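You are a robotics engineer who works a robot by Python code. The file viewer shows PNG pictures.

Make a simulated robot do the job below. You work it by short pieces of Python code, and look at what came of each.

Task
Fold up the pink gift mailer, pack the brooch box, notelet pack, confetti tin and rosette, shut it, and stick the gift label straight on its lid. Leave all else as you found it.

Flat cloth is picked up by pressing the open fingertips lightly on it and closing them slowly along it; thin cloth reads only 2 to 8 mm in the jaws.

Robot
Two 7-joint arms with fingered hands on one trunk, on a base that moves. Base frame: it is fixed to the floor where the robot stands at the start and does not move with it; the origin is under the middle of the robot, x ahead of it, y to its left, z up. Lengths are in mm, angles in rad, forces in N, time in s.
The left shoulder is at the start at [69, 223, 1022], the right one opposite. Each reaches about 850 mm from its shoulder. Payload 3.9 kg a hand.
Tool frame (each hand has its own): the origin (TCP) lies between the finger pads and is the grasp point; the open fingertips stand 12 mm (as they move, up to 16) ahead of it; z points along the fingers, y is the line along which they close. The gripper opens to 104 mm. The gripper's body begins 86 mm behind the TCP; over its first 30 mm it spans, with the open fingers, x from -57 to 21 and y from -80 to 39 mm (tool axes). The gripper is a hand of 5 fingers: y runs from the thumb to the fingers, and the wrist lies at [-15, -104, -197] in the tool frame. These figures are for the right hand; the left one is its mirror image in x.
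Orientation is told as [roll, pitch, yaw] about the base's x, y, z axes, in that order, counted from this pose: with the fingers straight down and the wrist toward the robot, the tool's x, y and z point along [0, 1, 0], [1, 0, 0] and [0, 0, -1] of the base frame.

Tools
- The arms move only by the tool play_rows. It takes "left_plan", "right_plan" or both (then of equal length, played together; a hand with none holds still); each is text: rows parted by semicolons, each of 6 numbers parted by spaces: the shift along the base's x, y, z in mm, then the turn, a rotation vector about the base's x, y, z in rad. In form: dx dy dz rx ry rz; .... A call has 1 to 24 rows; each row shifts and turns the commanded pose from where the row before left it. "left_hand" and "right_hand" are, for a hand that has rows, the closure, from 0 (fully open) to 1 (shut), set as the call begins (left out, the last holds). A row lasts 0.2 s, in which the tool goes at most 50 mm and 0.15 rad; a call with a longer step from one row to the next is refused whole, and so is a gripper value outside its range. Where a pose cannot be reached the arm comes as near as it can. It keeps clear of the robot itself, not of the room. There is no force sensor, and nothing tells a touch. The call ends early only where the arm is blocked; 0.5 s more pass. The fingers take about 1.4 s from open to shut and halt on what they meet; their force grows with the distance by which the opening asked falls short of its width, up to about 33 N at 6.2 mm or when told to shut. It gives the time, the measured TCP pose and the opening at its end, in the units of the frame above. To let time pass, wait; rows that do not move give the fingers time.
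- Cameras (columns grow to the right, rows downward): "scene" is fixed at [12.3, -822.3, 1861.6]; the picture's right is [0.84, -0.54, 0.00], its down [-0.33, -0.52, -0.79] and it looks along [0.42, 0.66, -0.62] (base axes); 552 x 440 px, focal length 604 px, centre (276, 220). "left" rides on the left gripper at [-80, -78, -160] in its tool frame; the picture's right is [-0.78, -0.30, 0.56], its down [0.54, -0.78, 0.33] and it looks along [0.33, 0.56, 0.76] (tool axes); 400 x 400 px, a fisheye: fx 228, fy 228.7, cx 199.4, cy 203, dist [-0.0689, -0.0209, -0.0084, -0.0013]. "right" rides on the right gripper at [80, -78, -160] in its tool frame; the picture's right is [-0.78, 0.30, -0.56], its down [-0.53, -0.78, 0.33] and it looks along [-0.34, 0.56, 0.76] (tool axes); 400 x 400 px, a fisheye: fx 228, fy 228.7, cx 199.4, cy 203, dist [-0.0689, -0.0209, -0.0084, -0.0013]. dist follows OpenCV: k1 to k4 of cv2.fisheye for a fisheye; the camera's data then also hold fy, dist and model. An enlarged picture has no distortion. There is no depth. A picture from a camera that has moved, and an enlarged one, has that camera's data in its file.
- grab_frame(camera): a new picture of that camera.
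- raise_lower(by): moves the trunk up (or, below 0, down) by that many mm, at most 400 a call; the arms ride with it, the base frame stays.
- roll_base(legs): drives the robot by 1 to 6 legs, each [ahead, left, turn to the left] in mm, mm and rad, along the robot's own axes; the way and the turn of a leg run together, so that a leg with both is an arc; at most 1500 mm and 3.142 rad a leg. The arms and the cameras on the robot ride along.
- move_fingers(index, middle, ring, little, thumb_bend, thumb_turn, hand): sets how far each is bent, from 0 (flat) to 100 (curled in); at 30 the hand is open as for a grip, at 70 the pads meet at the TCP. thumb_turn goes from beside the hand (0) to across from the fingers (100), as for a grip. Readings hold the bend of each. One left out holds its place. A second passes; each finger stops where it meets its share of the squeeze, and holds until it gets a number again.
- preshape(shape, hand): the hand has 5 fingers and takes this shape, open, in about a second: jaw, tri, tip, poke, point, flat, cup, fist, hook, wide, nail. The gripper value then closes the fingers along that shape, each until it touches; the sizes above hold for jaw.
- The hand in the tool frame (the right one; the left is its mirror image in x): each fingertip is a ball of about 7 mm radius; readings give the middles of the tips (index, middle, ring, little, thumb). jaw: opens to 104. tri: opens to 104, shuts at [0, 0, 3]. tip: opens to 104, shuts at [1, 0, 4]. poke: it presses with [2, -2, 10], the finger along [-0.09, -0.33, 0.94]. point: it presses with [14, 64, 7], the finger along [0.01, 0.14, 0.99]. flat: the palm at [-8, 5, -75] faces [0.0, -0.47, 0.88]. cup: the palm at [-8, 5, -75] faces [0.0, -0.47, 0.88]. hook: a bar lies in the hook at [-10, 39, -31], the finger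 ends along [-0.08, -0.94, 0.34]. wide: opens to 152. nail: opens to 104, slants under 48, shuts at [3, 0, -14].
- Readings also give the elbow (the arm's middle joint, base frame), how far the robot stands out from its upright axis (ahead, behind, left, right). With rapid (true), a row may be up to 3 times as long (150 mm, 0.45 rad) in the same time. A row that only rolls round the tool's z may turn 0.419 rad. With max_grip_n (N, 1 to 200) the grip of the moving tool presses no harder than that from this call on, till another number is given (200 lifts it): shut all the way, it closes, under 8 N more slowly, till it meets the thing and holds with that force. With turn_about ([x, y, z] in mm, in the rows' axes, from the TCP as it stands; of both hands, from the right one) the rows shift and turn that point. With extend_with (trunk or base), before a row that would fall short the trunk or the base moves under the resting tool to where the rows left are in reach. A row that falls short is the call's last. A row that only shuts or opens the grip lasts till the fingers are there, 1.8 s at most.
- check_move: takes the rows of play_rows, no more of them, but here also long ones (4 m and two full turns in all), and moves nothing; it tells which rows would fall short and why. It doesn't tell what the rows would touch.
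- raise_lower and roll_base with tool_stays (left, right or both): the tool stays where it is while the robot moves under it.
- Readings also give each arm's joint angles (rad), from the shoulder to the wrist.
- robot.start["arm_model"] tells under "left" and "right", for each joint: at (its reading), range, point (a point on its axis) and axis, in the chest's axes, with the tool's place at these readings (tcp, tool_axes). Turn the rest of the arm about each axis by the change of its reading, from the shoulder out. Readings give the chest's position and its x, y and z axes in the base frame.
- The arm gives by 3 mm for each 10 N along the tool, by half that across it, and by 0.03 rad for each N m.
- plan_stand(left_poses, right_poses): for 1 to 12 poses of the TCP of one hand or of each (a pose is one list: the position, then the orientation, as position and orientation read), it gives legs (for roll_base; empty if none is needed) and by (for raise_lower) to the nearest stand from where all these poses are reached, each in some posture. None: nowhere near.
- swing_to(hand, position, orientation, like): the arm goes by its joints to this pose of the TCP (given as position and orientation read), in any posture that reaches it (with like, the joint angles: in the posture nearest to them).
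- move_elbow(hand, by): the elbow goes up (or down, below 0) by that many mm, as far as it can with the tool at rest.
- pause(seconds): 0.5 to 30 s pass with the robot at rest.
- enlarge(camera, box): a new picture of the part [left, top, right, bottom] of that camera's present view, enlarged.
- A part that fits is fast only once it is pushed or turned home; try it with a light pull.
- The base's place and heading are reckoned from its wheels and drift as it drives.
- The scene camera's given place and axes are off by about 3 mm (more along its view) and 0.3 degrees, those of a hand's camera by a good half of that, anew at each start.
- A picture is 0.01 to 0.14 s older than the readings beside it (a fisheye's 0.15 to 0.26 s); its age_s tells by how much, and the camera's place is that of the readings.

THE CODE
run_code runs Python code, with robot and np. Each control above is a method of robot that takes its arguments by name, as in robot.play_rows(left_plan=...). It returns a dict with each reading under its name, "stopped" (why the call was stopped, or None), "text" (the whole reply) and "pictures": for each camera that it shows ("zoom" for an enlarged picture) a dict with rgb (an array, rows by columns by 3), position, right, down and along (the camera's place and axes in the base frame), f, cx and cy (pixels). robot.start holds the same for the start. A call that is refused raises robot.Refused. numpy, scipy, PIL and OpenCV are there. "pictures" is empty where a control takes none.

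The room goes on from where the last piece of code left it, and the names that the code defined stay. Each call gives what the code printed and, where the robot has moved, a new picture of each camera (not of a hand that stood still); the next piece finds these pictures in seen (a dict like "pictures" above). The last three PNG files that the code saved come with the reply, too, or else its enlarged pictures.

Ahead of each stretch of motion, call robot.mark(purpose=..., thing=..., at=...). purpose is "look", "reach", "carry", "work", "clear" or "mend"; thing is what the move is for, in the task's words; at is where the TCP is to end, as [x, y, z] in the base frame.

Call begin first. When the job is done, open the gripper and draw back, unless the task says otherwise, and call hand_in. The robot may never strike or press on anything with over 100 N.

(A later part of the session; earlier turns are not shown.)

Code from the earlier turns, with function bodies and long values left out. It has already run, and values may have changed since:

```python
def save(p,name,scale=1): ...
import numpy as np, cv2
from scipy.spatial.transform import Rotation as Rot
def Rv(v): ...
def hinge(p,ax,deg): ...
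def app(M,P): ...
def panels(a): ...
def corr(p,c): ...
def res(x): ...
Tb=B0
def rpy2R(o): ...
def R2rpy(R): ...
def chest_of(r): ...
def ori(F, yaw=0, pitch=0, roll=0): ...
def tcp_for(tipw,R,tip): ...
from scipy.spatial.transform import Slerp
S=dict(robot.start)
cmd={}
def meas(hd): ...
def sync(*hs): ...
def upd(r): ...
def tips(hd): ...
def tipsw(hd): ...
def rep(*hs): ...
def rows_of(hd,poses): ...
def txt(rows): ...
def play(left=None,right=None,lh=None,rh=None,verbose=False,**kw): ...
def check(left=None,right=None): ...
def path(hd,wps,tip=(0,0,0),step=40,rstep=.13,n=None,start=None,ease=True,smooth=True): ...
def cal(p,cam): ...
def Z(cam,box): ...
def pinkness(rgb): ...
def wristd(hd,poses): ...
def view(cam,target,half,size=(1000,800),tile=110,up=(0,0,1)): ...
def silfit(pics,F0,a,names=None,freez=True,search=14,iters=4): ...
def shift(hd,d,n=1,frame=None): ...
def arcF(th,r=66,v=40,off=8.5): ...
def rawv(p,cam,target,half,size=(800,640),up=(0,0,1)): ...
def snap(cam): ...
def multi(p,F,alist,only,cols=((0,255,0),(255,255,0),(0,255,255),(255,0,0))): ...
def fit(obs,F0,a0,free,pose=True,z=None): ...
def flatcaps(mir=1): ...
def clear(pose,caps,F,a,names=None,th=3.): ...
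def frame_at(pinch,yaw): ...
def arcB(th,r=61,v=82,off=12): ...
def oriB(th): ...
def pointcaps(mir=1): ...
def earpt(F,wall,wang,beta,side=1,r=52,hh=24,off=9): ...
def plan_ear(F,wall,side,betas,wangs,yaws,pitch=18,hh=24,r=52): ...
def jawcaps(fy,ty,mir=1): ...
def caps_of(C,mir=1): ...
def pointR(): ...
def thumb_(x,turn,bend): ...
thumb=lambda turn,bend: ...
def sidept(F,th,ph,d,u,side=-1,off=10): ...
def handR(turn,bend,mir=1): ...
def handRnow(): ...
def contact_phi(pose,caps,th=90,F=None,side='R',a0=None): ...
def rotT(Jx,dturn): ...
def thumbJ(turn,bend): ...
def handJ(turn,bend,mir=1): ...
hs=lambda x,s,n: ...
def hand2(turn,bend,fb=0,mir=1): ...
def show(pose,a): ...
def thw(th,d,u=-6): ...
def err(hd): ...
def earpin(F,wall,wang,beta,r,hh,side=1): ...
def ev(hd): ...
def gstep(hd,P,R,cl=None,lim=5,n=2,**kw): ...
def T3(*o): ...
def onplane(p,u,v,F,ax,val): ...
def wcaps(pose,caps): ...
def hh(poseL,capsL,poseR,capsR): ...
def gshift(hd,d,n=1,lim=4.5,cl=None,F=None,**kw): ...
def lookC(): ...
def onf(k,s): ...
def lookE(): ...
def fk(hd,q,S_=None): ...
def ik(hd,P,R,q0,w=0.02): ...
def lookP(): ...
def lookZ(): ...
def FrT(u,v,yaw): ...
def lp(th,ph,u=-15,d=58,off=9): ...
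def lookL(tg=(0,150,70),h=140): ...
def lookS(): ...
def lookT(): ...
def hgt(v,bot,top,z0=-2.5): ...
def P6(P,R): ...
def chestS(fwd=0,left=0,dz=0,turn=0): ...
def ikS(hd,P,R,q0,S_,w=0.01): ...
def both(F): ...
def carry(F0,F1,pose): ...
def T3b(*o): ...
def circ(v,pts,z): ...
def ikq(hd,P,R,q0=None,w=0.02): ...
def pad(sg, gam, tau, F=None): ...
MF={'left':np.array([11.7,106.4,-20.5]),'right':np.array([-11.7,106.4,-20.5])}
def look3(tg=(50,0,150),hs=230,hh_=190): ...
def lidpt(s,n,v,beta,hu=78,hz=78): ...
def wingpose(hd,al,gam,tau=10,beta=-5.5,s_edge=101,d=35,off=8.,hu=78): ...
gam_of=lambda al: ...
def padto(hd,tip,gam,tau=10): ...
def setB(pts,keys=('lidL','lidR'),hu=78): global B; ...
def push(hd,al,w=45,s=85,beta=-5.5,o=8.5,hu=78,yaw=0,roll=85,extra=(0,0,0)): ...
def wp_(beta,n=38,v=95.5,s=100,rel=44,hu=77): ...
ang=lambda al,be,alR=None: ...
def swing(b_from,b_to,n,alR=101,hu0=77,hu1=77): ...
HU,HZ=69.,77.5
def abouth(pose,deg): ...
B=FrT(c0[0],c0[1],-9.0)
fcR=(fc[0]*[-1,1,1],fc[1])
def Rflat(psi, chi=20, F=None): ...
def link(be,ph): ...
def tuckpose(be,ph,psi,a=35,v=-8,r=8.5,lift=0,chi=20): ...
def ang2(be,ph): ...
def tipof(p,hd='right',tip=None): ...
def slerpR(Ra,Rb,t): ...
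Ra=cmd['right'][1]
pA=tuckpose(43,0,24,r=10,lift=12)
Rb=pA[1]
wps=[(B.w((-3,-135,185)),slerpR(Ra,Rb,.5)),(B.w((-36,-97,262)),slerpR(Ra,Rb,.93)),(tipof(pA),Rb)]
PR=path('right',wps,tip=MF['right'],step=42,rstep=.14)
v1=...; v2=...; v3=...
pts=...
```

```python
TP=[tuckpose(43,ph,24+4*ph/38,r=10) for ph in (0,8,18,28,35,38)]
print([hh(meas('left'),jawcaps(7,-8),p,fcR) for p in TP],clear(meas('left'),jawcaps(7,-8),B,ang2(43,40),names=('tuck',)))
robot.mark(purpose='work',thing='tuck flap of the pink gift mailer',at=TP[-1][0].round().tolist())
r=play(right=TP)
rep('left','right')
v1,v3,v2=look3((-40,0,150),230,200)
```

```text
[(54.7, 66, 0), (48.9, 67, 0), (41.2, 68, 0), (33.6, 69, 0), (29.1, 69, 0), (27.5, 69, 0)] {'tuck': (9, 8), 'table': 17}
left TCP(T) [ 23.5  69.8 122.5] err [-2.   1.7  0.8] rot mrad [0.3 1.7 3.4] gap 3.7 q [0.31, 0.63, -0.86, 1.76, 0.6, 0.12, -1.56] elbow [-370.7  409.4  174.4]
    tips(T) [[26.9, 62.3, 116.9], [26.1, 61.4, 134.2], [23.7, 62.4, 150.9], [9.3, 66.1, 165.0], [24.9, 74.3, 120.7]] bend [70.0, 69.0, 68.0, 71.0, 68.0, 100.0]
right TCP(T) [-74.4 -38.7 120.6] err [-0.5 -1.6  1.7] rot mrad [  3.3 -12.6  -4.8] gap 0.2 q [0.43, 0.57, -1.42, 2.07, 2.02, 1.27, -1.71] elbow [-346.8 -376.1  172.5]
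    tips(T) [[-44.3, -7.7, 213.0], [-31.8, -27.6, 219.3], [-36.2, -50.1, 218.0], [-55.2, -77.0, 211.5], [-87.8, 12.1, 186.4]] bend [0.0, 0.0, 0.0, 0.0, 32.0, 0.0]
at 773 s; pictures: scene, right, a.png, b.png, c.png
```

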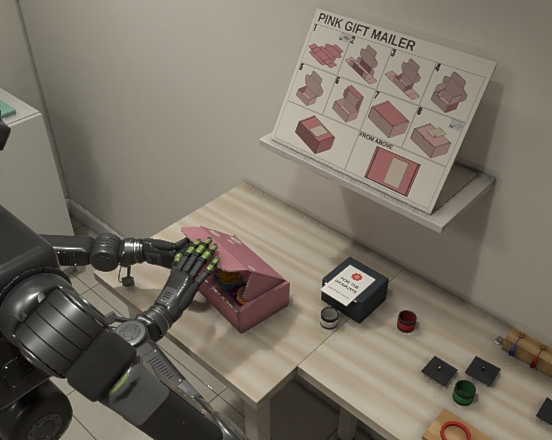

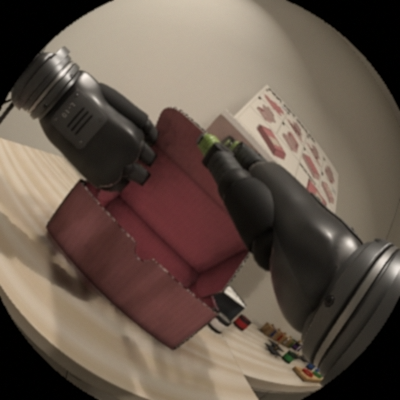

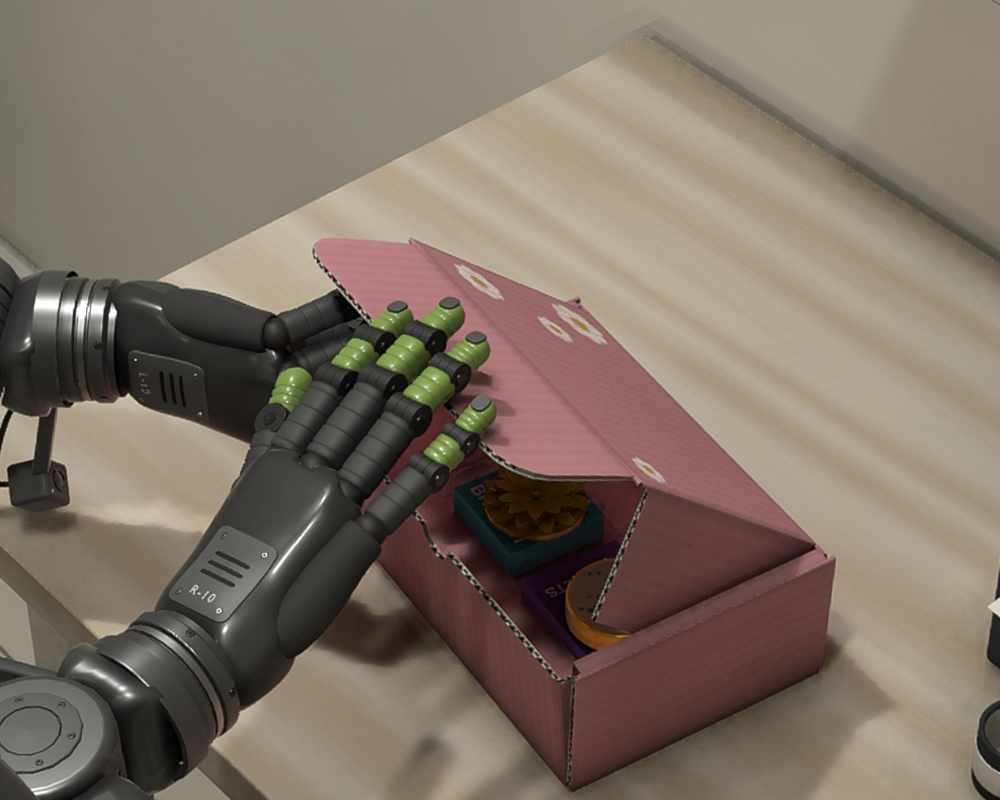

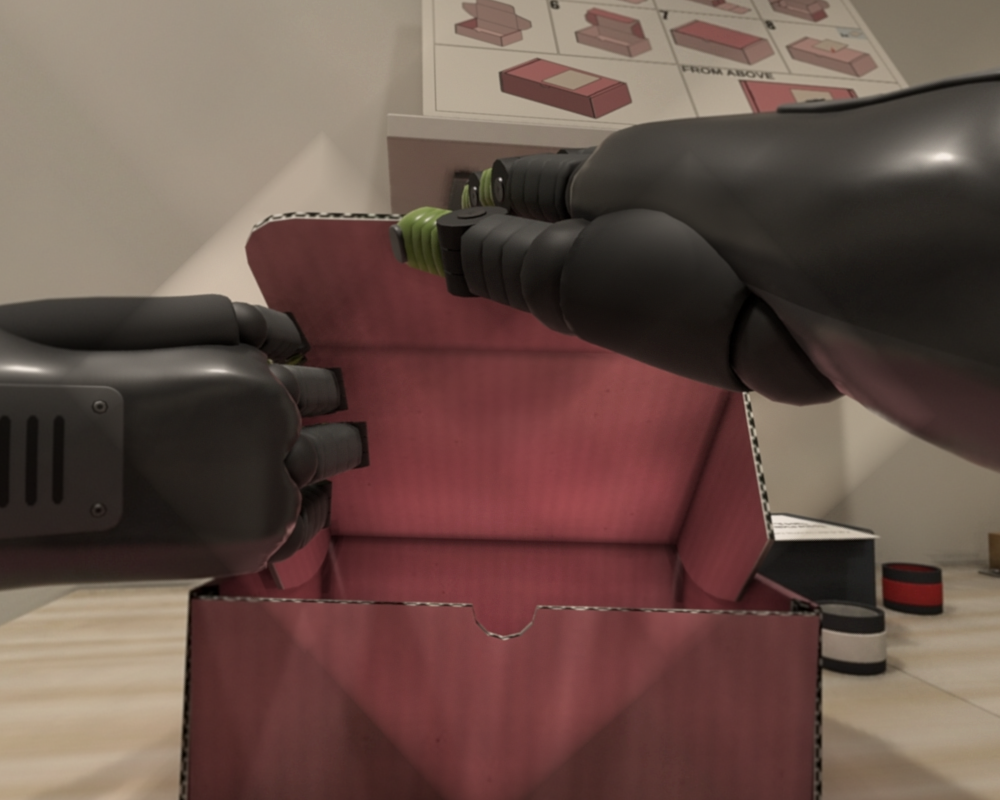

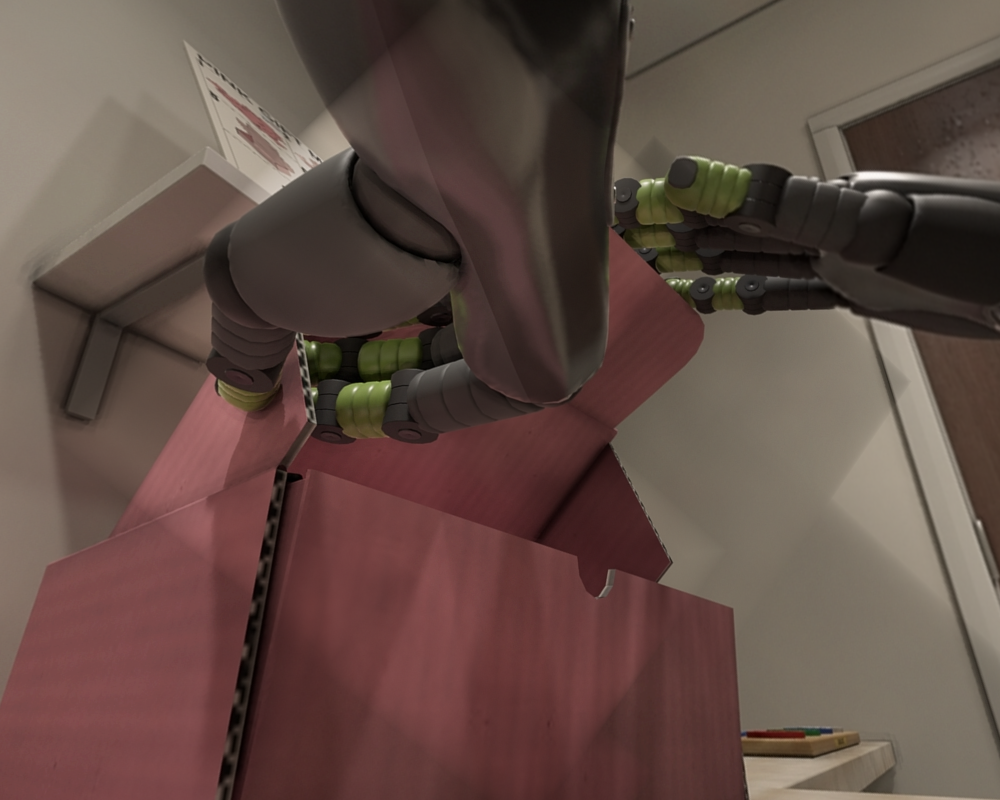

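```python
pts=dict(
wRt=T3((v1,595,620),(v3,771,540),(v2,672,565)),
lidR=T3((v1,638,483),(v2,616,430)),
fR=T3((v1,566,680),(v3,820,613),(v2,733,608)),
fL=T3((v3,193,597),(v2,290,474)),
notchR=T3((v1,450,555),(v3,540,606),(v2,616,571)),
tuckL=T3((v1,315,256),(v3,275,214)),
)
for k,v in pts.items(): print(k,v)
print('bR',onplane(v1,834,558,B,2,78),'bL',onplane(v1,578,298,B,2,78),'lidL',onplane(v1,410,239,B,1,98),'lidR',onplane(v1,638,483,B,1,-98))
print(onplane(v1,315,256,B,1,74),onplane(v1,500,461,B,1,-74))
```

```text
wRt (array([ -53.6, -101.3,   98.4]), array([2.2, 1.6, 1.5]))
lidR (array([ -31.9, -101.2,  173.3]), array([0.9, 0.9]))
fR (array([ -74.8, -109.3,   77.8]), array([3. , 2.4, 2.3]))
fL (array([-75.5, 105.2,  81.2]), array([0.8, 0.8]))
notchR (array([-77.2, -14.1,  79.4]), array([1.5, 1.3, 1.1]))
tuckL (array([-94. ,  72.8, 207.6]), array([0.2, 0.2]))
bR [  77.3 -107.8   78. ] bL [ 78.3 115.6  78. ] lidL [-30.1  98.  173.9] lidR [-29.6 -98.  170.8]
[-93.6  74.  206.8] [-85.5 -74.  192. ]
at 773 s; pictures: none, as the robot has not moved
```

```python
def rayv(V,u,v):
    d=V['along']+V['right']*(u-V['cx'])/V['f']+V['down']*(v-V['cy'])/V['f']; return d/np.linalg.norm(d)
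def line2(Va,a1,a2,Vb,b1,b2,vs=(-60,0,60)):
    na=np.cross(rayv(Va,*a1),rayv(Va,*a2)); nb=np.cross(rayv(Vb,*b1),rayv(Vb,*b2))
    out=[]
    for v in vs:
        A=np.array([na,nb,B.R[:,1]]); b=np.array([na@Va['position'],nb@Vb['position'],B.R[:,1]@B.w((0,v,0))]); out.append(B.l(np.linalg.solve(A,b)).round(1))
    return out
va=view('scene',B.w((-70,0,190)),130); save(va['rgb'],'a.png')
vb=view('right',B.w((-70,20,190)),110); save(vb['rgb'],'b.png')
vc=view('left',B.w((-70,-60,190)),110); save(vc['rgb'],'c.png')
print(line2(v1,(322,268),(486,449),v3,(285,214),(395,216)))
```

```text
[array([-93.9, -60. , 204.7]), array([-94.5,  -0. , 205.8]), array([-95.1,  60. , 206.9])]
at 773 s; pictures: a.png, b.png, c.png
```

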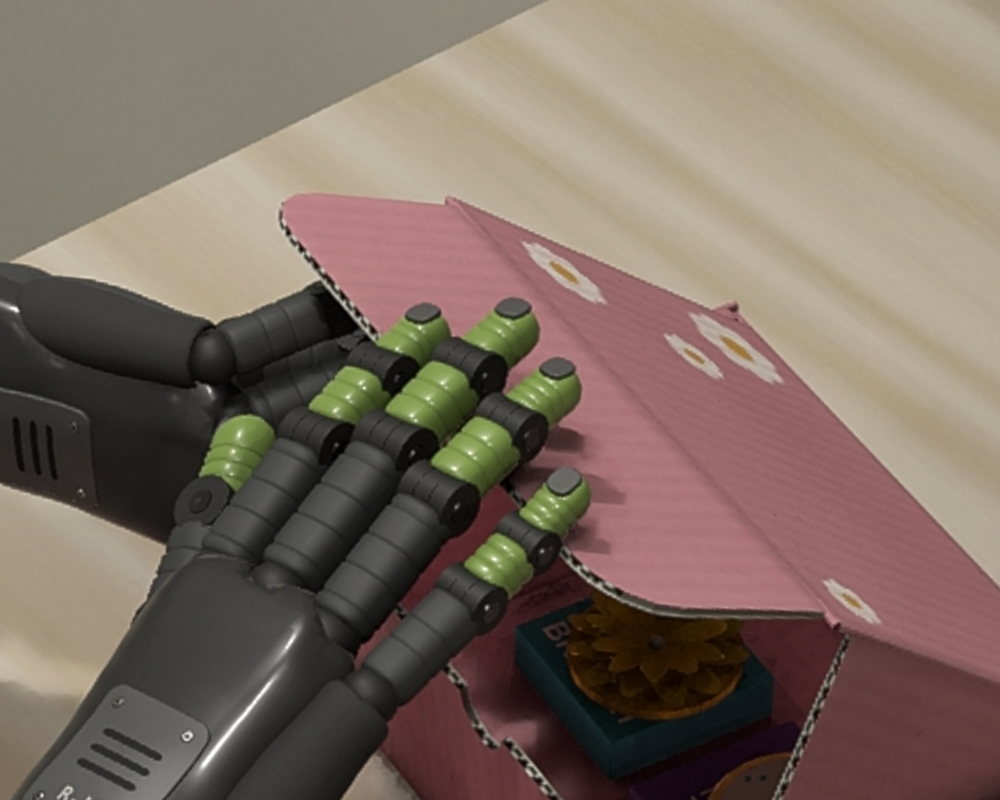

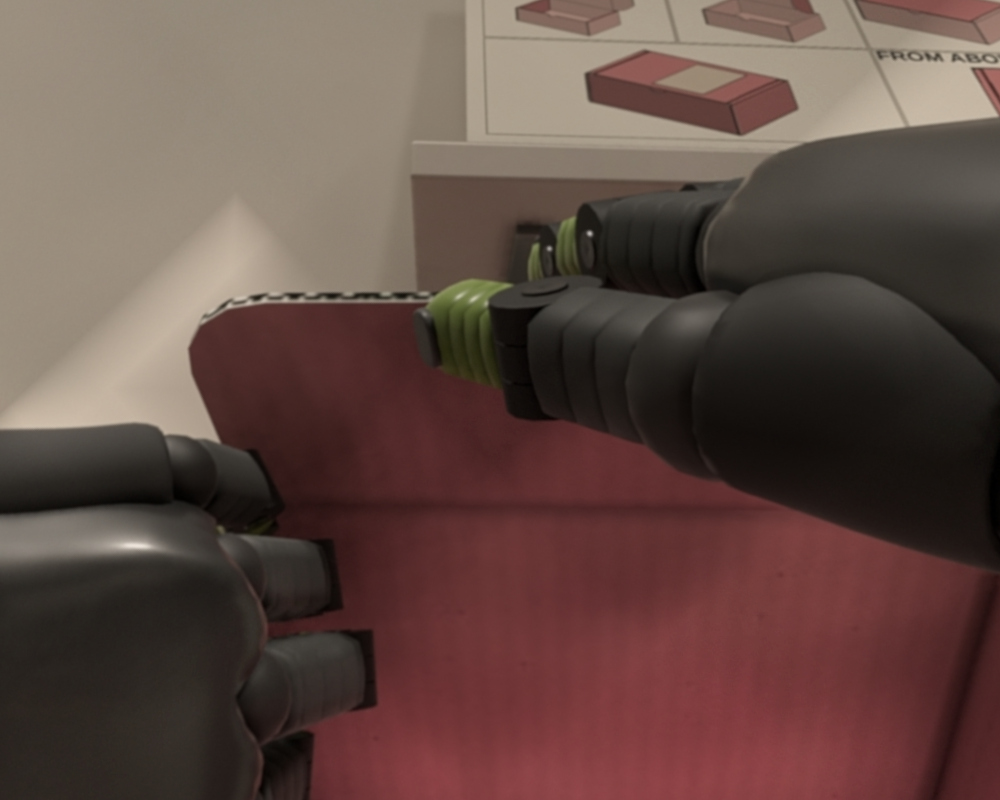

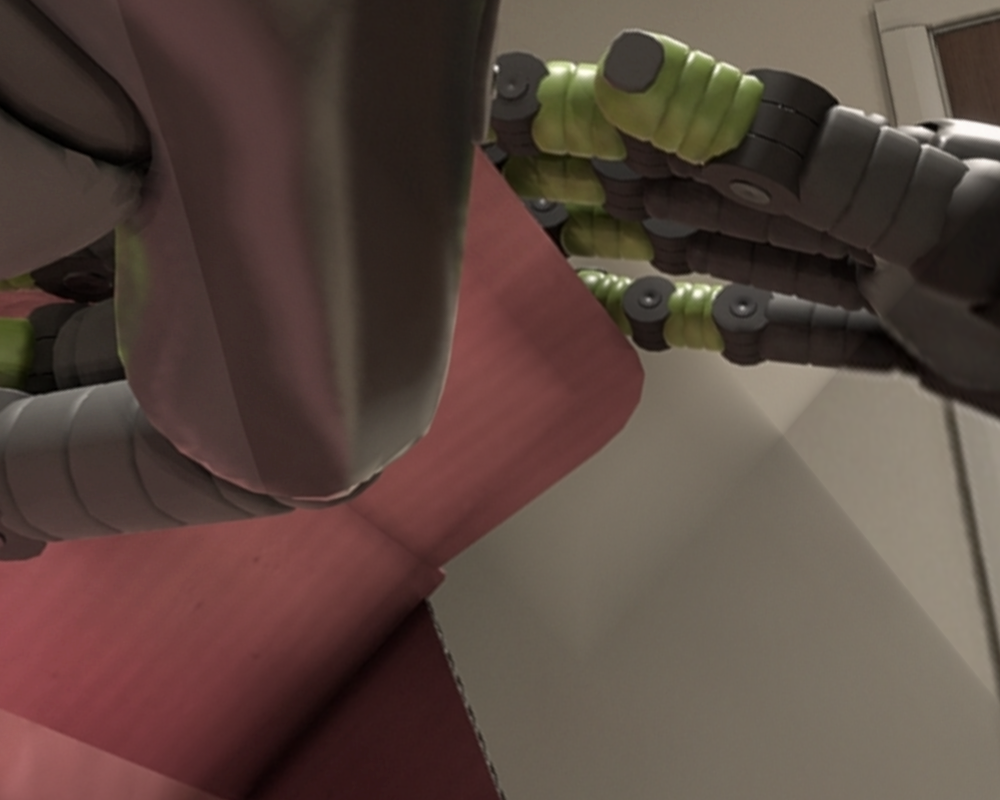

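```python
print('bottom FR',onplane(v1,575,789,B,2,-2.5),'bottom BR',onplane(v1,822,669,B,2,-2.5),'top BR',onplane(v1,834,558,B,1,-109),'top FR',onplane(v1,574,677,B,1,-109))
P,R=meas('right')
def tl(X): return (R.T@(B.w(X)-P)).round(1)
# little finger joints (side pins)
for nm,a_,c_ in (('little DIP',(541,549),(648,297)),('little PIP',(484,604),(742,306))):
    X,res=T3((va,*a_),(vc,*c_)); print(nm,X,res,tl(X))
for nm,b_,c_ in (('index DIP',(547,258),(516,80)),):
    X,res=T3((vb,*b_),(vc,*c_)); print(nm,X,res,tl(X))
print('index PIP',[ (tl(onplane(vb,588,245,B,1,vv)),vv) for vv in (0,5,10,15)])
print(B.l(tipsw('right')).round(1), (R.T@(tipsw('right')-P).T).T.round(1))
vd=view('left',B.w((0,108,20)),130); save(vd['rgb'],'a.png')
ve=view('right',B.w((-78,0,30)),150); save(ve['rgb'],'b.png')
vf=view('scene',B.w((10,-108,30)),130); save(vf['rgb'],'c.png')
```

```text
bottom FR [ -63.8 -105.7   -2.5] bottom BR [  80.2 -103.9   -2.5] top BR [  76.3 -109.    79.5] top FR [ -68.1 -109.    79.1]
little DIP [-101.8  -74.3  213.7] [2.2 2.2] [-62.2  68.  -51.5]
little PIP [-121.5  -80.7  209.3] [1.9 1.9] [-61.7  52.6 -66.1]
index DIP [-108.8    7.9  208.9] [0.9 0.9] [ 18.   84.9 -41.4]
index PIP [(array([ -1.7, 111.4, -23.5]), 0), (array([-158.6,  482.6,  247.2]), 5), (array([-315.6,  853.9,  517.9]), 10), (array([-472.5, 1225.1,  788.7]), 15)]
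[[ -87.7    7.8  212. ]
 [ -72.2  -10.   218.3]
 [ -73.1  -32.9  217. ]
 [ -87.7  -62.4  210.5]
 [-133.8   20.5  185.4]] [[ 11.2  98.  -26.1]
 [-11.1 105.7 -19.9]
 [-32.2  97.4 -23.5]
 [-54.7  76.1 -36.4]
 [ 41.   56.9 -46.5]]
at 773 s; pictures: a.png, b.png, c.png
```

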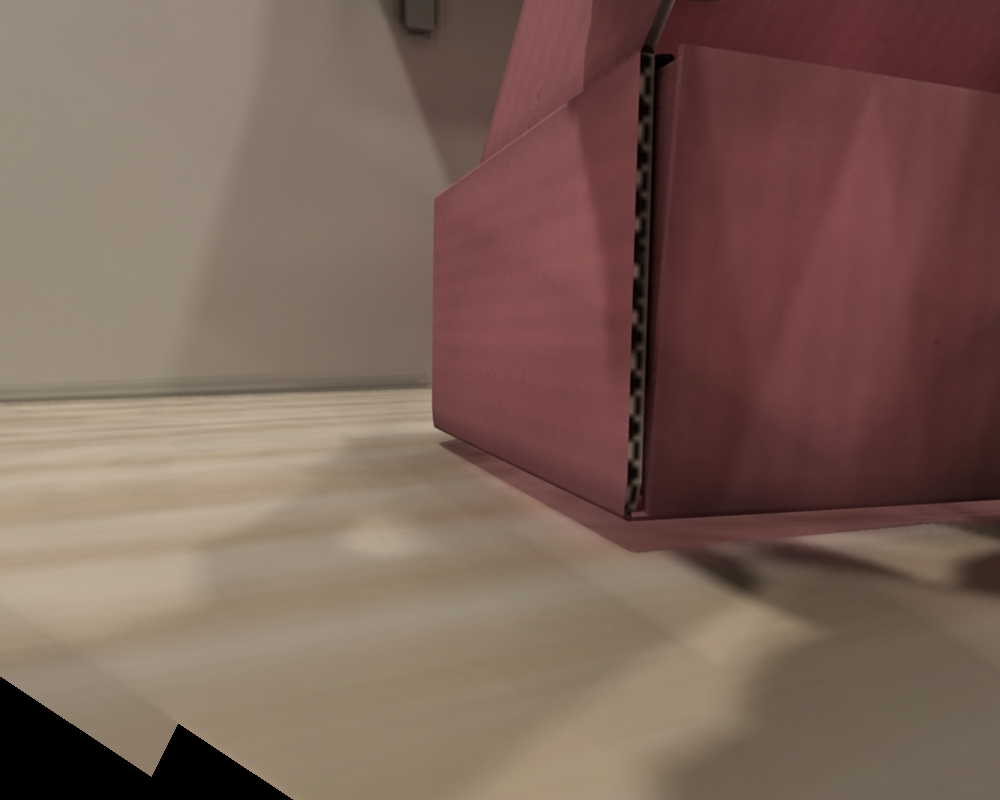

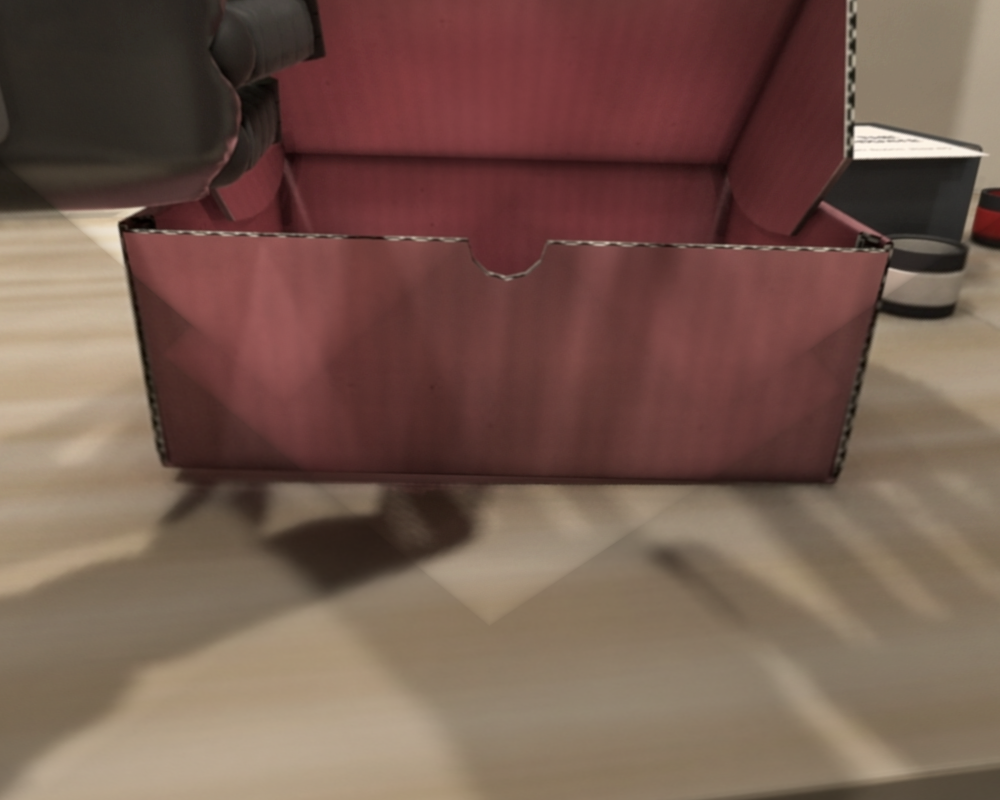

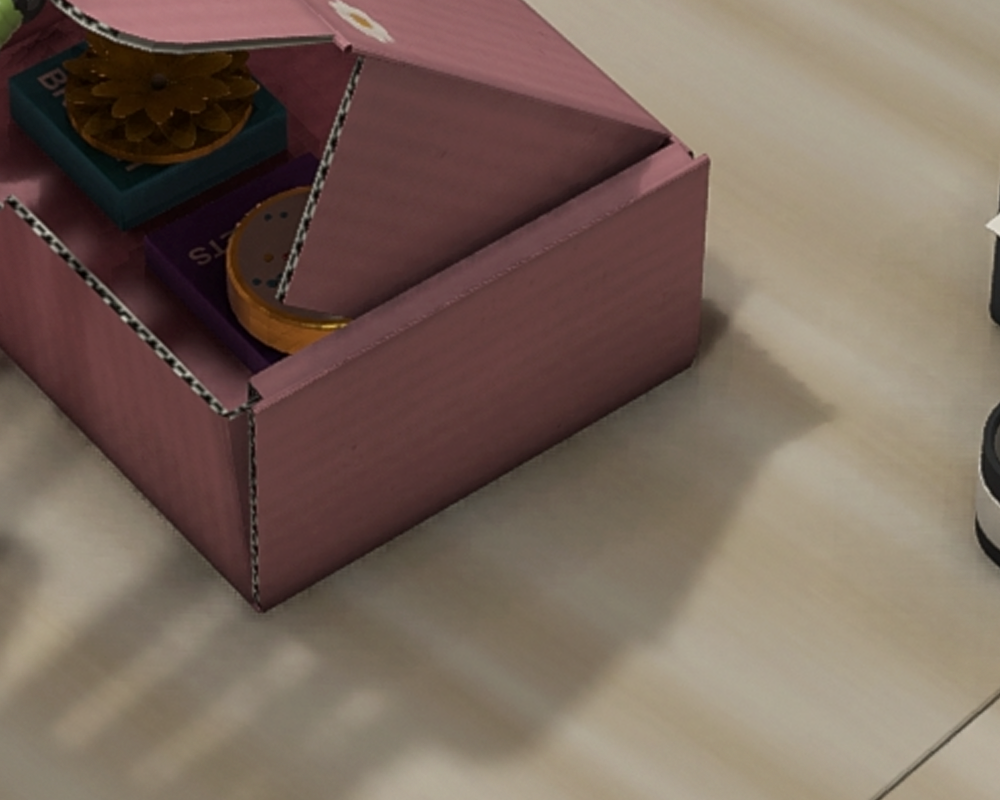

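```python
c0=Tb.l(B.w((7,0.5,0))); B=FrT(c0[0],c0[1],-9.0)
IL=np.array([-6,59,3.])
def brace(roll=22,yaw=-88,v=-28,z=62,gap=1.0,hu=HU):
    R=ori(B,yaw,0,roll); r_=np.radians(roll)
    u=hu+1.5+(8+gap)/np.cos(r_)+(77-z)*np.tan(r_)
    return tcp_for(B.w((u,v,z)),R,IL),R
jo=jawcaps(59,-60)
for roll in (18,22,26,30):
  for yaw in (-88,-92):
    p=brace(roll,yaw); q=ikq('left',*p)
    print(roll,yaw,B.l(p[0]).round(0),'thumb',B.l(p[0]+p[1]@[0,-60,2]).round(0),wristd('left',[p]),clear(p,jo,B,ang2(46,15),names=('back','lid','sL','wL')),q[0].round(2),round(q[1],3))
print(panels(ang2(46,15))['lid'].round(1),S['chest'] if 'chest' in S else [k for k in S.keys()])
```

```text
18 -88 [88. 31. 67.] thumb [86. 91. 65.] [612] {'back': (-2, 0), 'lid': (-2, 13), 'wL': (2, 0), 'sL': (8, 0), 'table': 58} [ 1.1 -0.  -0.7  0.6  1.2 -1.1 -1.5] 0.001
18 -92 [92. 31. 67.] thumb [94. 91. 65.] [623] {'back': (-2, 2), 'lid': (-2, 2), 'wL': (4, 13), 'sL': (12, 0), 'table': 58} [ 1.1 -0.1 -0.6  0.5  1.2 -1.2 -1.7] 0.001
22 -88 [89. 31. 67.] thumb [87. 91. 65.] [601] {'back': (-2, 0), 'lid': (-3, 13), 'wL': (2, 0), 'sL': (8, 0), 'table': 58} [ 1.   0.  -0.8  0.7  1.2 -1.1 -1.5] 0.001
22 -92 [93. 31. 67.] thumb [96. 91. 65.] [612] {'back': (-2, 2), 'lid': (-5, 13), 'wL': (1, 13), 'sL': (12, 0), 'table': 58} [ 1.1 -0.  -0.7  0.6  1.2 -1.1 -1.6] 0.001
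26 -88 [90. 31. 67.] thumb [89. 91. 66.] [592] {'back': (-2, 0), 'lid': (-2, 0), 'wL': (2, 0), 'sL': (8, 0), 'table': 58} [ 1.   0.1 -0.8  0.8  1.2 -1.  -1.5] 0.001
26 -92 [94. 31. 67.] thumb [97. 91. 66.] [602] {'back': (-2, 2), 'lid': (-3, 13), 'wL': (1, 13), 'sL': (11, 0), 'table': 58} [ 1.   0.  -0.7  0.7  1.2 -1.1 -1.6] 0.001
30 -88 [91. 31. 68.] thumb [90. 91. 66.] [582] {'back': (-2, 2), 'lid': (-2, 2), 'wL': (2, 0), 'sL': (8, 0), 'table': 58} [ 0.9  0.1 -0.8  0.9  1.2 -1.  -1.5] 0.001
30 -92 [95. 31. 68.] thumb [98. 91. 66.] [593] {'back': (-2, 2), 'lid': (-2, 2), 'wL': (3, 13), 'sL': (11, 0), 'table': 58} [ 1.   0.1 -0.8  0.8  1.2 -1.  -1.6] 0.001
[[ 71.5 -98.   78.3]
 [ 71.5  98.   78.3]
 [-28.8  98.  175.2]
 [-28.8 -98.  175.2]] ['stopped', 'text', 'clock', 'left_position', 'left_orientation', 'left_finger_gap', 'left_shape', 'left_bend', 'left_fingertips', 'left_joint angles', 'left_elbow', 'right_position', 'right_orientation', 'right_finger_gap', 'right_shape', 'right_bend', 'right_fingertips', 'right_joint angles', 'right_elbow', 'trunk travel left (down, up)', 'robot x, y, heading', 'stands out', 'chest position', 'chest axes', 'pictures', 'arm_model', 'right hand out of reach, approached as far as the arm can', "left joints allow a turn about the tool's z of", "right joints allow a turn about the tool's z of"]
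at 773 s; pictures: none, as the robot has not moved
```

```python
def ang2(be,ph):
    a=dict(ang(90,be)); a['back']=91.8; a['lid']=be-1.8; a['tuck']=ph; return a
print(panels(ang2(48,14))['lid'].round(1)[[0,2]])
for roll,yaw,v in ((28,-95,-10),(32,-95,-10),(32,-98,-12),(36,-96,-10)):
    p=brace(roll,yaw,v); q=ikq('left',*p)
    print(roll,yaw,B.l(p[0]).round(0),'thumb',B.l(p[0]+p[1]@[0,-60,2]).round(0),'cam',B.l(p[0]+p[1]@[-80,-78,-160]).round(0),wristd('left',[p]),clear(p,(jo[0][:-7],jo[1][:-7]),B,ang2(46,15),names=('back','lid','sL','wL')),clear(p,(jo[0][-7:],jo[1][-7:]),B,ang2(46,15),names=('tuck','lid','wL')),q[0].round(2),round(q[1],3))
P0,R0=cmd['left']; print(B.l(P0))
pB=brace(30,-96,-10); pH=(pB[0]+B.R@np.array([4,4,42.]),pB[1])
PL1=path('left',[(B.w((-84,98,126)),R0),(B.w((-92,160,138)),slerpR(R0,pB[1],.12))],step=30)
PL2=path('left',[(B.w((-20,190,150)),slerpR(R0,pB[1],.55)),(B.w((75,135,135)),slerpR(R0,pB[1],.95)),(pH[0],pB[1])],start=PL1[-1],step=42,rstep=.14)
jm=jawcaps(17,-18)
pr=meas('right')
for i,p in enumerate(PL1+PL2):
    c=jm if i<len(PL1)+4 else jo
    cc=clear(p,c,B,ang2(48,14),names=('front','back','lid','tuck','sL','wL')); k=min((k for k in cc if k!='table'),key=lambda k:cc[k][0])
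    print(i,B.l(p[0]).round(0),wristd('left',[p]),k,cc[k],cc['table'],hh(p,c,pr,fcR))
check(left=PL1+PL2)
```

```text
[[ 69.  -98.   78.3]
 [-34.6  98.  171.6]]
28 -95 [98. 48. 67.] thumb [104. 108.  66.] cam [-41. 139. 171.] [605] {'back': (0, 2), 'lid': (0, 2), 'wL': (14, 0), 'sL': (8, 0), 'table': 58} {'lid': (17, 0), 'tuck': (21, 0), 'wL': (18, 0), 'table': 150} [ 1.   0.  -0.7  0.7  1.2 -1.1 -1.8] 0.001
32 -95 [99. 48. 68.] thumb [105. 108.  66.] cam [-46. 139. 161.] [596] {'back': (0, 2), 'lid': (0, 2), 'wL': (14, 0), 'sL': (8, 0), 'table': 58} {'lid': (21, 0), 'tuck': (25, 0), 'wL': (18, 0), 'table': 140} [ 1.   0.1 -0.7  0.8  1.3 -1.  -1.8] 0.001
32 -98 [102.  46.  68.] thumb [112. 105.  66.] cam [-38. 144. 161.] [605] {'back': (0, 2), 'lid': (0, 2), 'wL': (18, 1), 'sL': (13, 0), 'table': 58} {'lid': (23, 0), 'tuck': (28, 0), 'wL': (21, 0), 'table': 140} [ 1.   0.1 -0.7  0.7  1.3 -1.1 -1.9] 0.001
36 -96 [102.  48.  68.] thumb [109. 108.  66.] cam [-48. 143. 150.] [591] {'back': (0, 2), 'lid': (0, 3), 'wL': (13, 10), 'sL': (9, 0), 'table': 58} {'lid': (28, 0), 'tuck': (32, 0), 'wL': (21, 0), 'table': 129} [ 0.9  0.1 -0.8  0.8  1.3 -1.  -1.8] 0.001
[-37.7  93.  120.7]
0 [-55.  95. 122.] [422] wL (5, 0) 15 (27.7, 66, 0)
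1 [-81.  98. 125.] [402] wL (24, 2) 19 (22.6, 63, 0)
2 [-91. 108. 129.] [388] tuck (24, 8) 30 (30.1, 63, 0)
3 [-93. 140. 135.] [380] tuck (34, 8) 45 (60.5, 63, 0)
4 [-92. 160. 138.] [380] tuck (45, 6) 53 (80.4, 63, 0)
5 [-84. 170. 141.] [380] tuck (43, 7) 68 (91.1, 63, 0)
6 [-64. 183. 146.] [388] tuck (40, 7) 96 (110.6, 63, 0)
7 [-43. 190. 149.] [404] tuck (44, 7) 123 (124.6, 63, 14)
8 [-20. 190. 150.] [429] lid (41, 5) 139 (131.9, 63, 14)
9 [  9. 181. 148.] [463] lid (14, 3) 137 (124.2, 21, 14)
10 [ 42. 163. 143.] [506] lid (13, 2) 132 (131.5, 23, 14)
11 [ 70. 140. 137.] [549] lid (25, 2) 126 (140.1, 26, 14)
12 [ 88. 113. 128.] [572] lid (31, 2) 119 (140.8, 27, 21)
13 [100.  74. 116.] [588] back (30, 2) 107 (133.2, 71, 21)
14 [103.  52. 110.] [595] back (27, 2) 100 (118.0, 97, 14)
every row is in reach
left fingertips at the last pose, as now bent (base frame): [[601.0, 184.0, 886.0], [617.0, 183.0, 895.0], [631.0, 183.0, 905.0], [636.0, 185.0, 924.0], [603.0, 196.0, 891.0]]
at 773 s; pictures: scene
```

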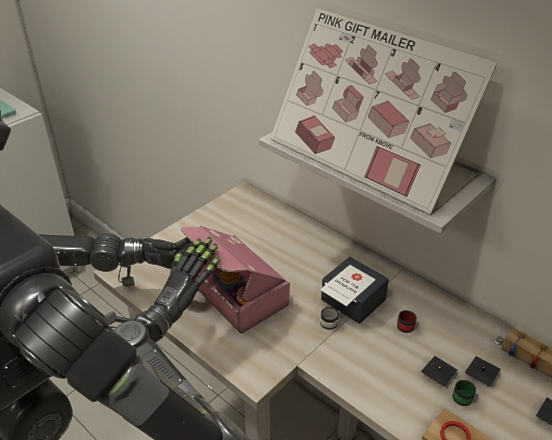

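```python
robot.mark(purpose='clear',thing='left lid wing',at=PL1[-1][0].round().tolist())
r=play(left=[cmd['left']]*2+PL1,lh=0.8)
print(ev('left').round(1),S['left_finger_gap'])
if not r.get('stopped') and np.linalg.norm(ev('left'))<7:
    robot.mark(purpose='reach',thing='back wall of the pink gift mailer',at=PL2[-1][0].round().tolist())
    r=play(left=PL2,lh=0.0)
rep('left','right')
v1,v3,v2=look3((-10,0,120),230,200)
```

```text
[-2.1  2.6  2.2] 21.1
left TCP(T) [156.5   6.2 109.8] err [-1.9  0.4 -0.8] rot mrad [2.2 8.3 0.5] gap 101.4 q [1.65, 0.1, -2.41, 0.85, 0.09, 0.61, 0.94] elbow [-132.4  247.7  436.2]
    tips(T) [[138.3, -49.0, 104.5], [152.5, -53.4, 111.7], [165.0, -56.8, 123.0], [168.4, -55.6, 146.7], [172.6, 64.1, 108.9]] bend [30.0, 30.0, 30.0, 30.0, 18.0, 97.0]
right TCP(T) [-72.9 -39.  119.4] err [ 1.1 -2.   0.5] rot mrad [ 2.6 -1.1 -2. ] gap 0.2 q [0.43, 0.57, -1.42, 2.07, 2.03, 1.27, -1.72] elbow [-343.  -378.9  170.4]
    tips(T) [[-42.6, -7.4, 210.5], [-29.1, -27.7, 217.6], [-33.5, -50.2, 216.3], [-52.6, -77.6, 209.3], [-85.7, 11.8, 185.3]] bend [0.0, 0.0, 0.0, 0.0, 32.0, 0.0]
at 779 s; pictures: scene, left, a.png, b.png, c.png
```

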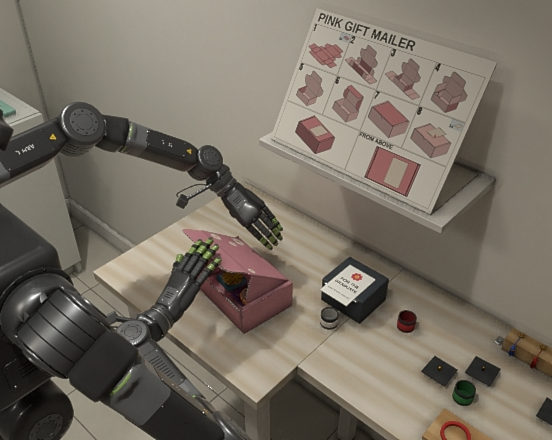

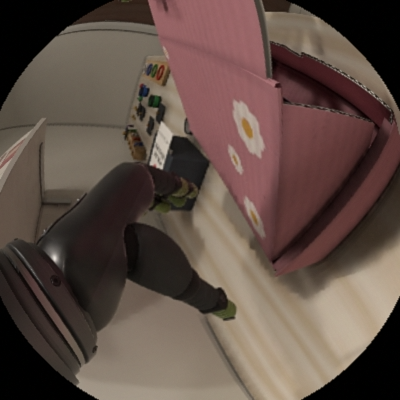

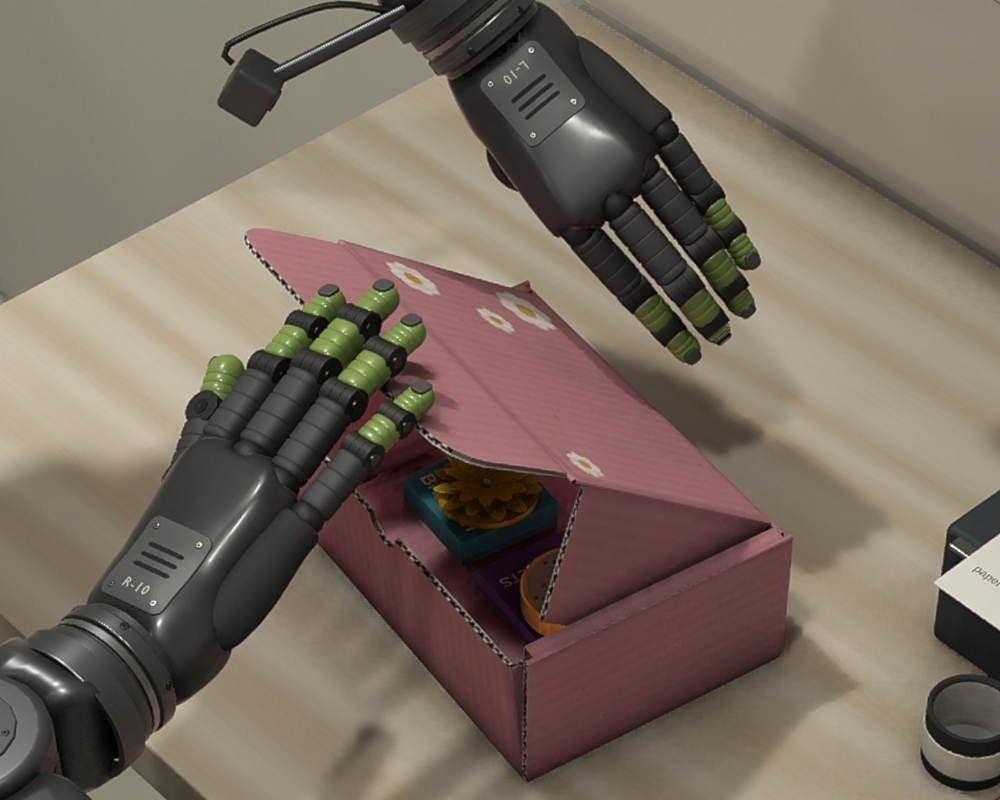

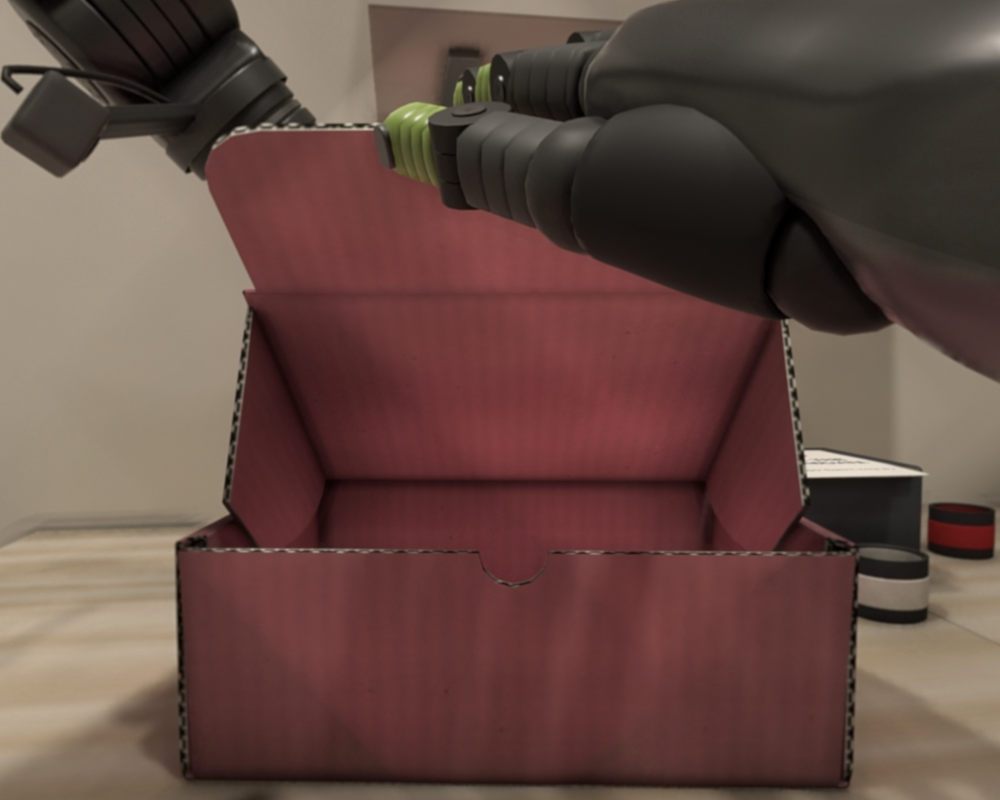

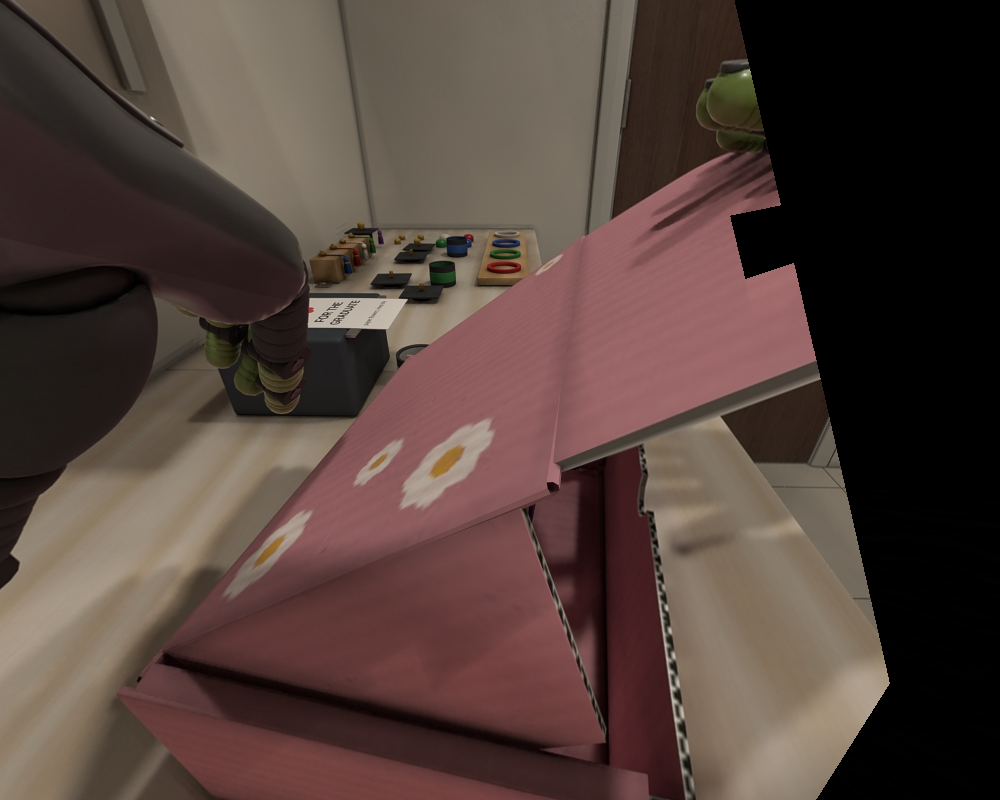

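```python
pts=dict(
lidL=T3((v1,342,240),(v3,245,291),(v2,555,487)),
lidR=T3((v1,574,481),(v2,584,236)),
bL=T3((v1,529,282),(v2,119,692)),
fR=T3((v1,512,665),(v3,857,553)),
notchR=T3((v1,399,541),(v3,553,553)),
notchL=T3((v3,479,551),(v2,650,513)),
wL=T3((v3,225,501),(v2,605,741)),
wR=T3((v1,543,619),(v3,808,500)),
hingeL=T3((v3,327,479),(v2,160,655)),
)
for k,v in pts.items(): print(k,v)
print('bR',onplane(v1,792,535,B,2,78),'hingeR',onplane(v1,771,525,B,2,77),'hingeL',onplane(v2,160,655,B,2,77),'fL',onplane(v3,178,548,B,0,-78))
print(line2(v1,(254,250),(436,441),v3,(245,128),(370,127)))
print(B.l(tipsw('right')).round(1),B.l(tipsw('left')).round(1))
```

```text
lidL (array([-36.1,  93.1, 162.1]), array([1.1, 1.2, 0.6]))
lidR (array([ -37.7, -101.2,  164. ]), array([1., 1.]))
bL (array([ 77.1, 105.3,  78.5]), array([0.8, 0.8]))
fR (array([ -76.6, -110.8,   77.1]), array([2.1, 2.1]))
notchR (array([-75.8, -16.6,  76.1]), array([1.6, 1.6]))
notchL (array([-75.1,   5.8,  75.2]), array([0.1, 0.1]))
wL (array([-53. ,  95.2,  86.8]), array([0.5, 0.5]))
wR (array([ -55.7, -104.1,   89.4]), array([1.4, 1.4]))
hingeL (array([79.7, 92.3, 73.9]), array([0.4, 0.4]))
bR [  76.7 -111.7   78. ] hingeR [  73.3 -100.4   77. ] hingeL [76.7 93.9 77. ] fL [-78.  100.3  76.7]
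[array([-96. , -60. , 201.4]), array([-96. ,  -0. , 201.2]), array([-96.1,  60. , 200.9])]
[[ -93.1    7.8  209.5]
 [ -76.6  -10.2  216.6]
 [ -77.4  -33.1  215.3]
 [ -91.9  -63.1  208.3]
 [-138.6   20.   184.3]] [[ 92.1  -4.9 103.5]
 [106.8  -7.1 110.7]
 [119.7  -8.5 122. ]
 [122.9  -6.8 145.7]
 [108.3 112.1 107.9]]
at 779 s; pictures: none, as the robot has not moved
```

```python
c0=Tb.l(B.w((6.5,-4,0))); B=FrT(c0[0],c0[1],-9.3)
TRF=np.array([[11.2,98,-26.1],[-11.1,105.7,-19.9],[-32.2,97.4,-23.5],[-54.7,76.1,-36.4]])
def rfing():
    P=[];r=[]
    for tp,x0,sc in zip(TRF,(8,-10,-28,-44),(.95,1,.95,.85)):
        dx=(x0-tp[0])/91
        a=[tp]
        for ln,an in ((21,52),(27,42),(43,28)):
            a.append(a[-1]+sc*ln*np.array([dx,-np.cos(np.radians(an)),-np.sin(np.radians(an))]))
        for (p,q),(r0,r1) in zip(zip(a[:-1],a[1:]),((7.3,8.3),(8.3,9),(9,10))):
            for t in np.linspace(0,1,7): P.append(p*(1-t)+q*t); r.append(r0*(1-t)+r1*t)
    return np.array(P),np.array(r)
RF=rfing(); rest=(fcR[0][list(range(14))+list(range(42,70))],fcR[1][list(range(14))+list(range(42,70))])
def gapT(pose,be,ph):
    E,t,n=link(be,ph); P=B.l(pose[0]+RF[0]@pose[1].T)-E; s=np.clip(P@t,0,72); d=np.hypot(P@t-s,P@n)-RF[1]-1
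    return [(round(d[i*21:i*21+21].min(),1),int(d[i*21:i*21+21].argmin()),round(s[i*21+d[i*21:i*21+21].argmin()])) for i in range(4)]
CP=np.array([-11,77.1,-38.4])
def tp2(be,ph,psi,chi=10,v=-6,d=39,lift=0):
    E,t,n=link(be,ph); R=Rflat(psi,chi)
    if be+ph-90<=psi-17.6: X=E+72*t+n; X[1]=v-5; P=tcp_for(B.w(X),R,CP); dirn=B.R.T@R@np.array([0,np.sin(np.radians(42)),-np.cos(np.radians(42))])
    else: X=E+d*t+8.3*n; X[1]=v; P=tcp_for(B.w(X),R,TRF[1]); dirn=n
    for _ in range(3):
        g=min(x[0] for x in gapT((P,R),be,ph)); P=P-B.R@dirn*g
    return P+B.R@dirn*lift,R
def tabclear(p,c):
    X=Tb.l(p[0]+c[0]@p[1].T); return round((np.hypot(np.maximum(-151-X[:,0],0),np.maximum(X[:,2]+2.5,0))-c[1]).min())
print('now',gapT(meas('right'),53,4.5),link(53,4.5)[0],link(53,4.5)[0]+72*link(53,4.5)[1],B.l(meas('right')[0]+meas('right')[1]@TRF[1]))
keys=[(53,15,37,14),(52,30,42,10),(52,45,42,10),(52,61,42,10),(53,78,38,10),(55,92,32,10),(58,102,26,10),(63,103,21,10),(68,101,18,10)]
for k in keys:
    p=tp2(*k); E,t,n=link(*k[:2])
    print(k,'tip',B.l(p[0]+p[1]@TRF[1]).round(0),'T',(E+72*t).round(0),gapT(p,*k[:2]),'table',tabclear(p,rest),clear(p,RF,B,ang2(*k[:2]),names=('front',))['front'],clear(p,rest,B,ang2(*k[:2]),names=('front',))['front'])
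check(right=[tp2(*k) for k in keys])
pB=brace(34,-95,-9); print(wristd('left',[pB]),clear(pB,jo,B,ang2(46,15),names=('back','lid','sL','wL','tuck'))); check(left=[pB])
```

```text
now [(np.float64(1.6), 2, 72), (np.float64(5.7), 8, 72), (np.float64(4.3), 8, 72), (np.float64(0.0), 2, 72)] [-42.4   0.  161.5] [-103.1    0.   200.1] [-83.1  -6.6 216.6]
(53, 15, 37, 14) tip [-83.  -3. 212.] T [-109.    0.  188.] [(np.float64(4.0), 5, 72), (np.float64(5.9), 10, 72), (np.float64(4.2), 10, 72), (np.float64(-0.0), 4, 72)] table 95 (112, 8) (97, 3)
(52, 30, 42, 10) tip [-89.  -5. 201.] T [-112.    0.  173.] [(np.float64(5.7), 6, 72), (np.float64(7.0), 10, 72), (np.float64(4.9), 9, 72), (np.float64(0.0), 3, 72)] table 69 (100, 8) (87, 3)
(52, 45, 42, 10) tip [-89.  -5. 182.] T [-112.    0.  155.] [(np.float64(5.7), 6, 72), (np.float64(7.0), 10, 72), (np.float64(4.9), 9, 72), (np.float64(0.0), 2, 72)] table 53 (83, 9) (73, 0)
(52, 61, 42, 10) tip [-84.  -5. 163.] T [-107.    0.  135.] [(np.float64(5.2), 0, 53), (np.float64(7.4), 10, 72), (np.float64(5.3), 9, 72), (np.float64(0.0), 0, 65)] table 35 (63, 9) (57, 0)
(53, 78, 38, 10) tip [-78.  -6. 142.] T [-97.   0. 114.] [(np.float64(3.0), 0, 52), (np.float64(0.4), 0, 39), (np.float64(-0.0), 0, 44), (np.float64(2.4), 0, 65)] table 30 (44, 9) (45, 0)
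(55, 92, 32, 10) tip [-73.  -6. 129.] T [-84.   0.  97.] [(np.float64(7.4), 0, 50), (np.float64(0.0), 0, 39), (np.float64(1.6), 0, 44), (np.float64(11.5), 0, 62)] table 38 (33, 9) (42, 0)
(58, 102, 26, 10) tip [-70.  -6. 118.] T [-74.   0.  84.] [(np.float64(10.7), 0, 47), (np.float64(0.0), 0, 39), (np.float64(3.1), 0, 43), (np.float64(18.4), 0, 57)] table 45 (24, 9) (40, 0)
(63, 103, 21, 10) tip [-73.  -6. 105.] T [-73.   0.  71.] [(np.float64(12.1), 0, 45), (np.float64(0.0), 0, 39), (np.float64(3.9), 0, 43), (np.float64(21.5), 0, 53)] table 45 (16, 6) (43, 0)
(68, 101, 18, 10) tip [-76.  -6.  93.] T [-74.   0.  59.] [(np.float64(12.7), 0, 44), (np.float64(0.0), 0, 39), (np.float64(4.2), 0, 42), (np.float64(22.9), 0, 51)] table 41 (4, 6) (48, 0)
every row is in reach
right fingertips at the last pose, as now bent (base frame): [[425.0, 129.0, 873.0], [441.0, 109.0, 877.0], [438.0, 87.0, 874.0], [421.0, 58.0, 868.0], [376.0, 144.0, 858.0]]
[598] {'back': (0, 2), 'lid': (0, 2), 'tuck': (28, 13), 'wL': (13, 1), 'sL': (8, 0), 'table': 58}
every row is in reach
left fingertips at the last pose, as now bent (base frame): [[606.0, 126.0, 845.0], [621.0, 126.0, 853.0], [633.0, 126.0, 865.0], [635.0, 128.0, 890.0], [608.0, 244.0, 850.0]]
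at 779 s; pictures: scene
```

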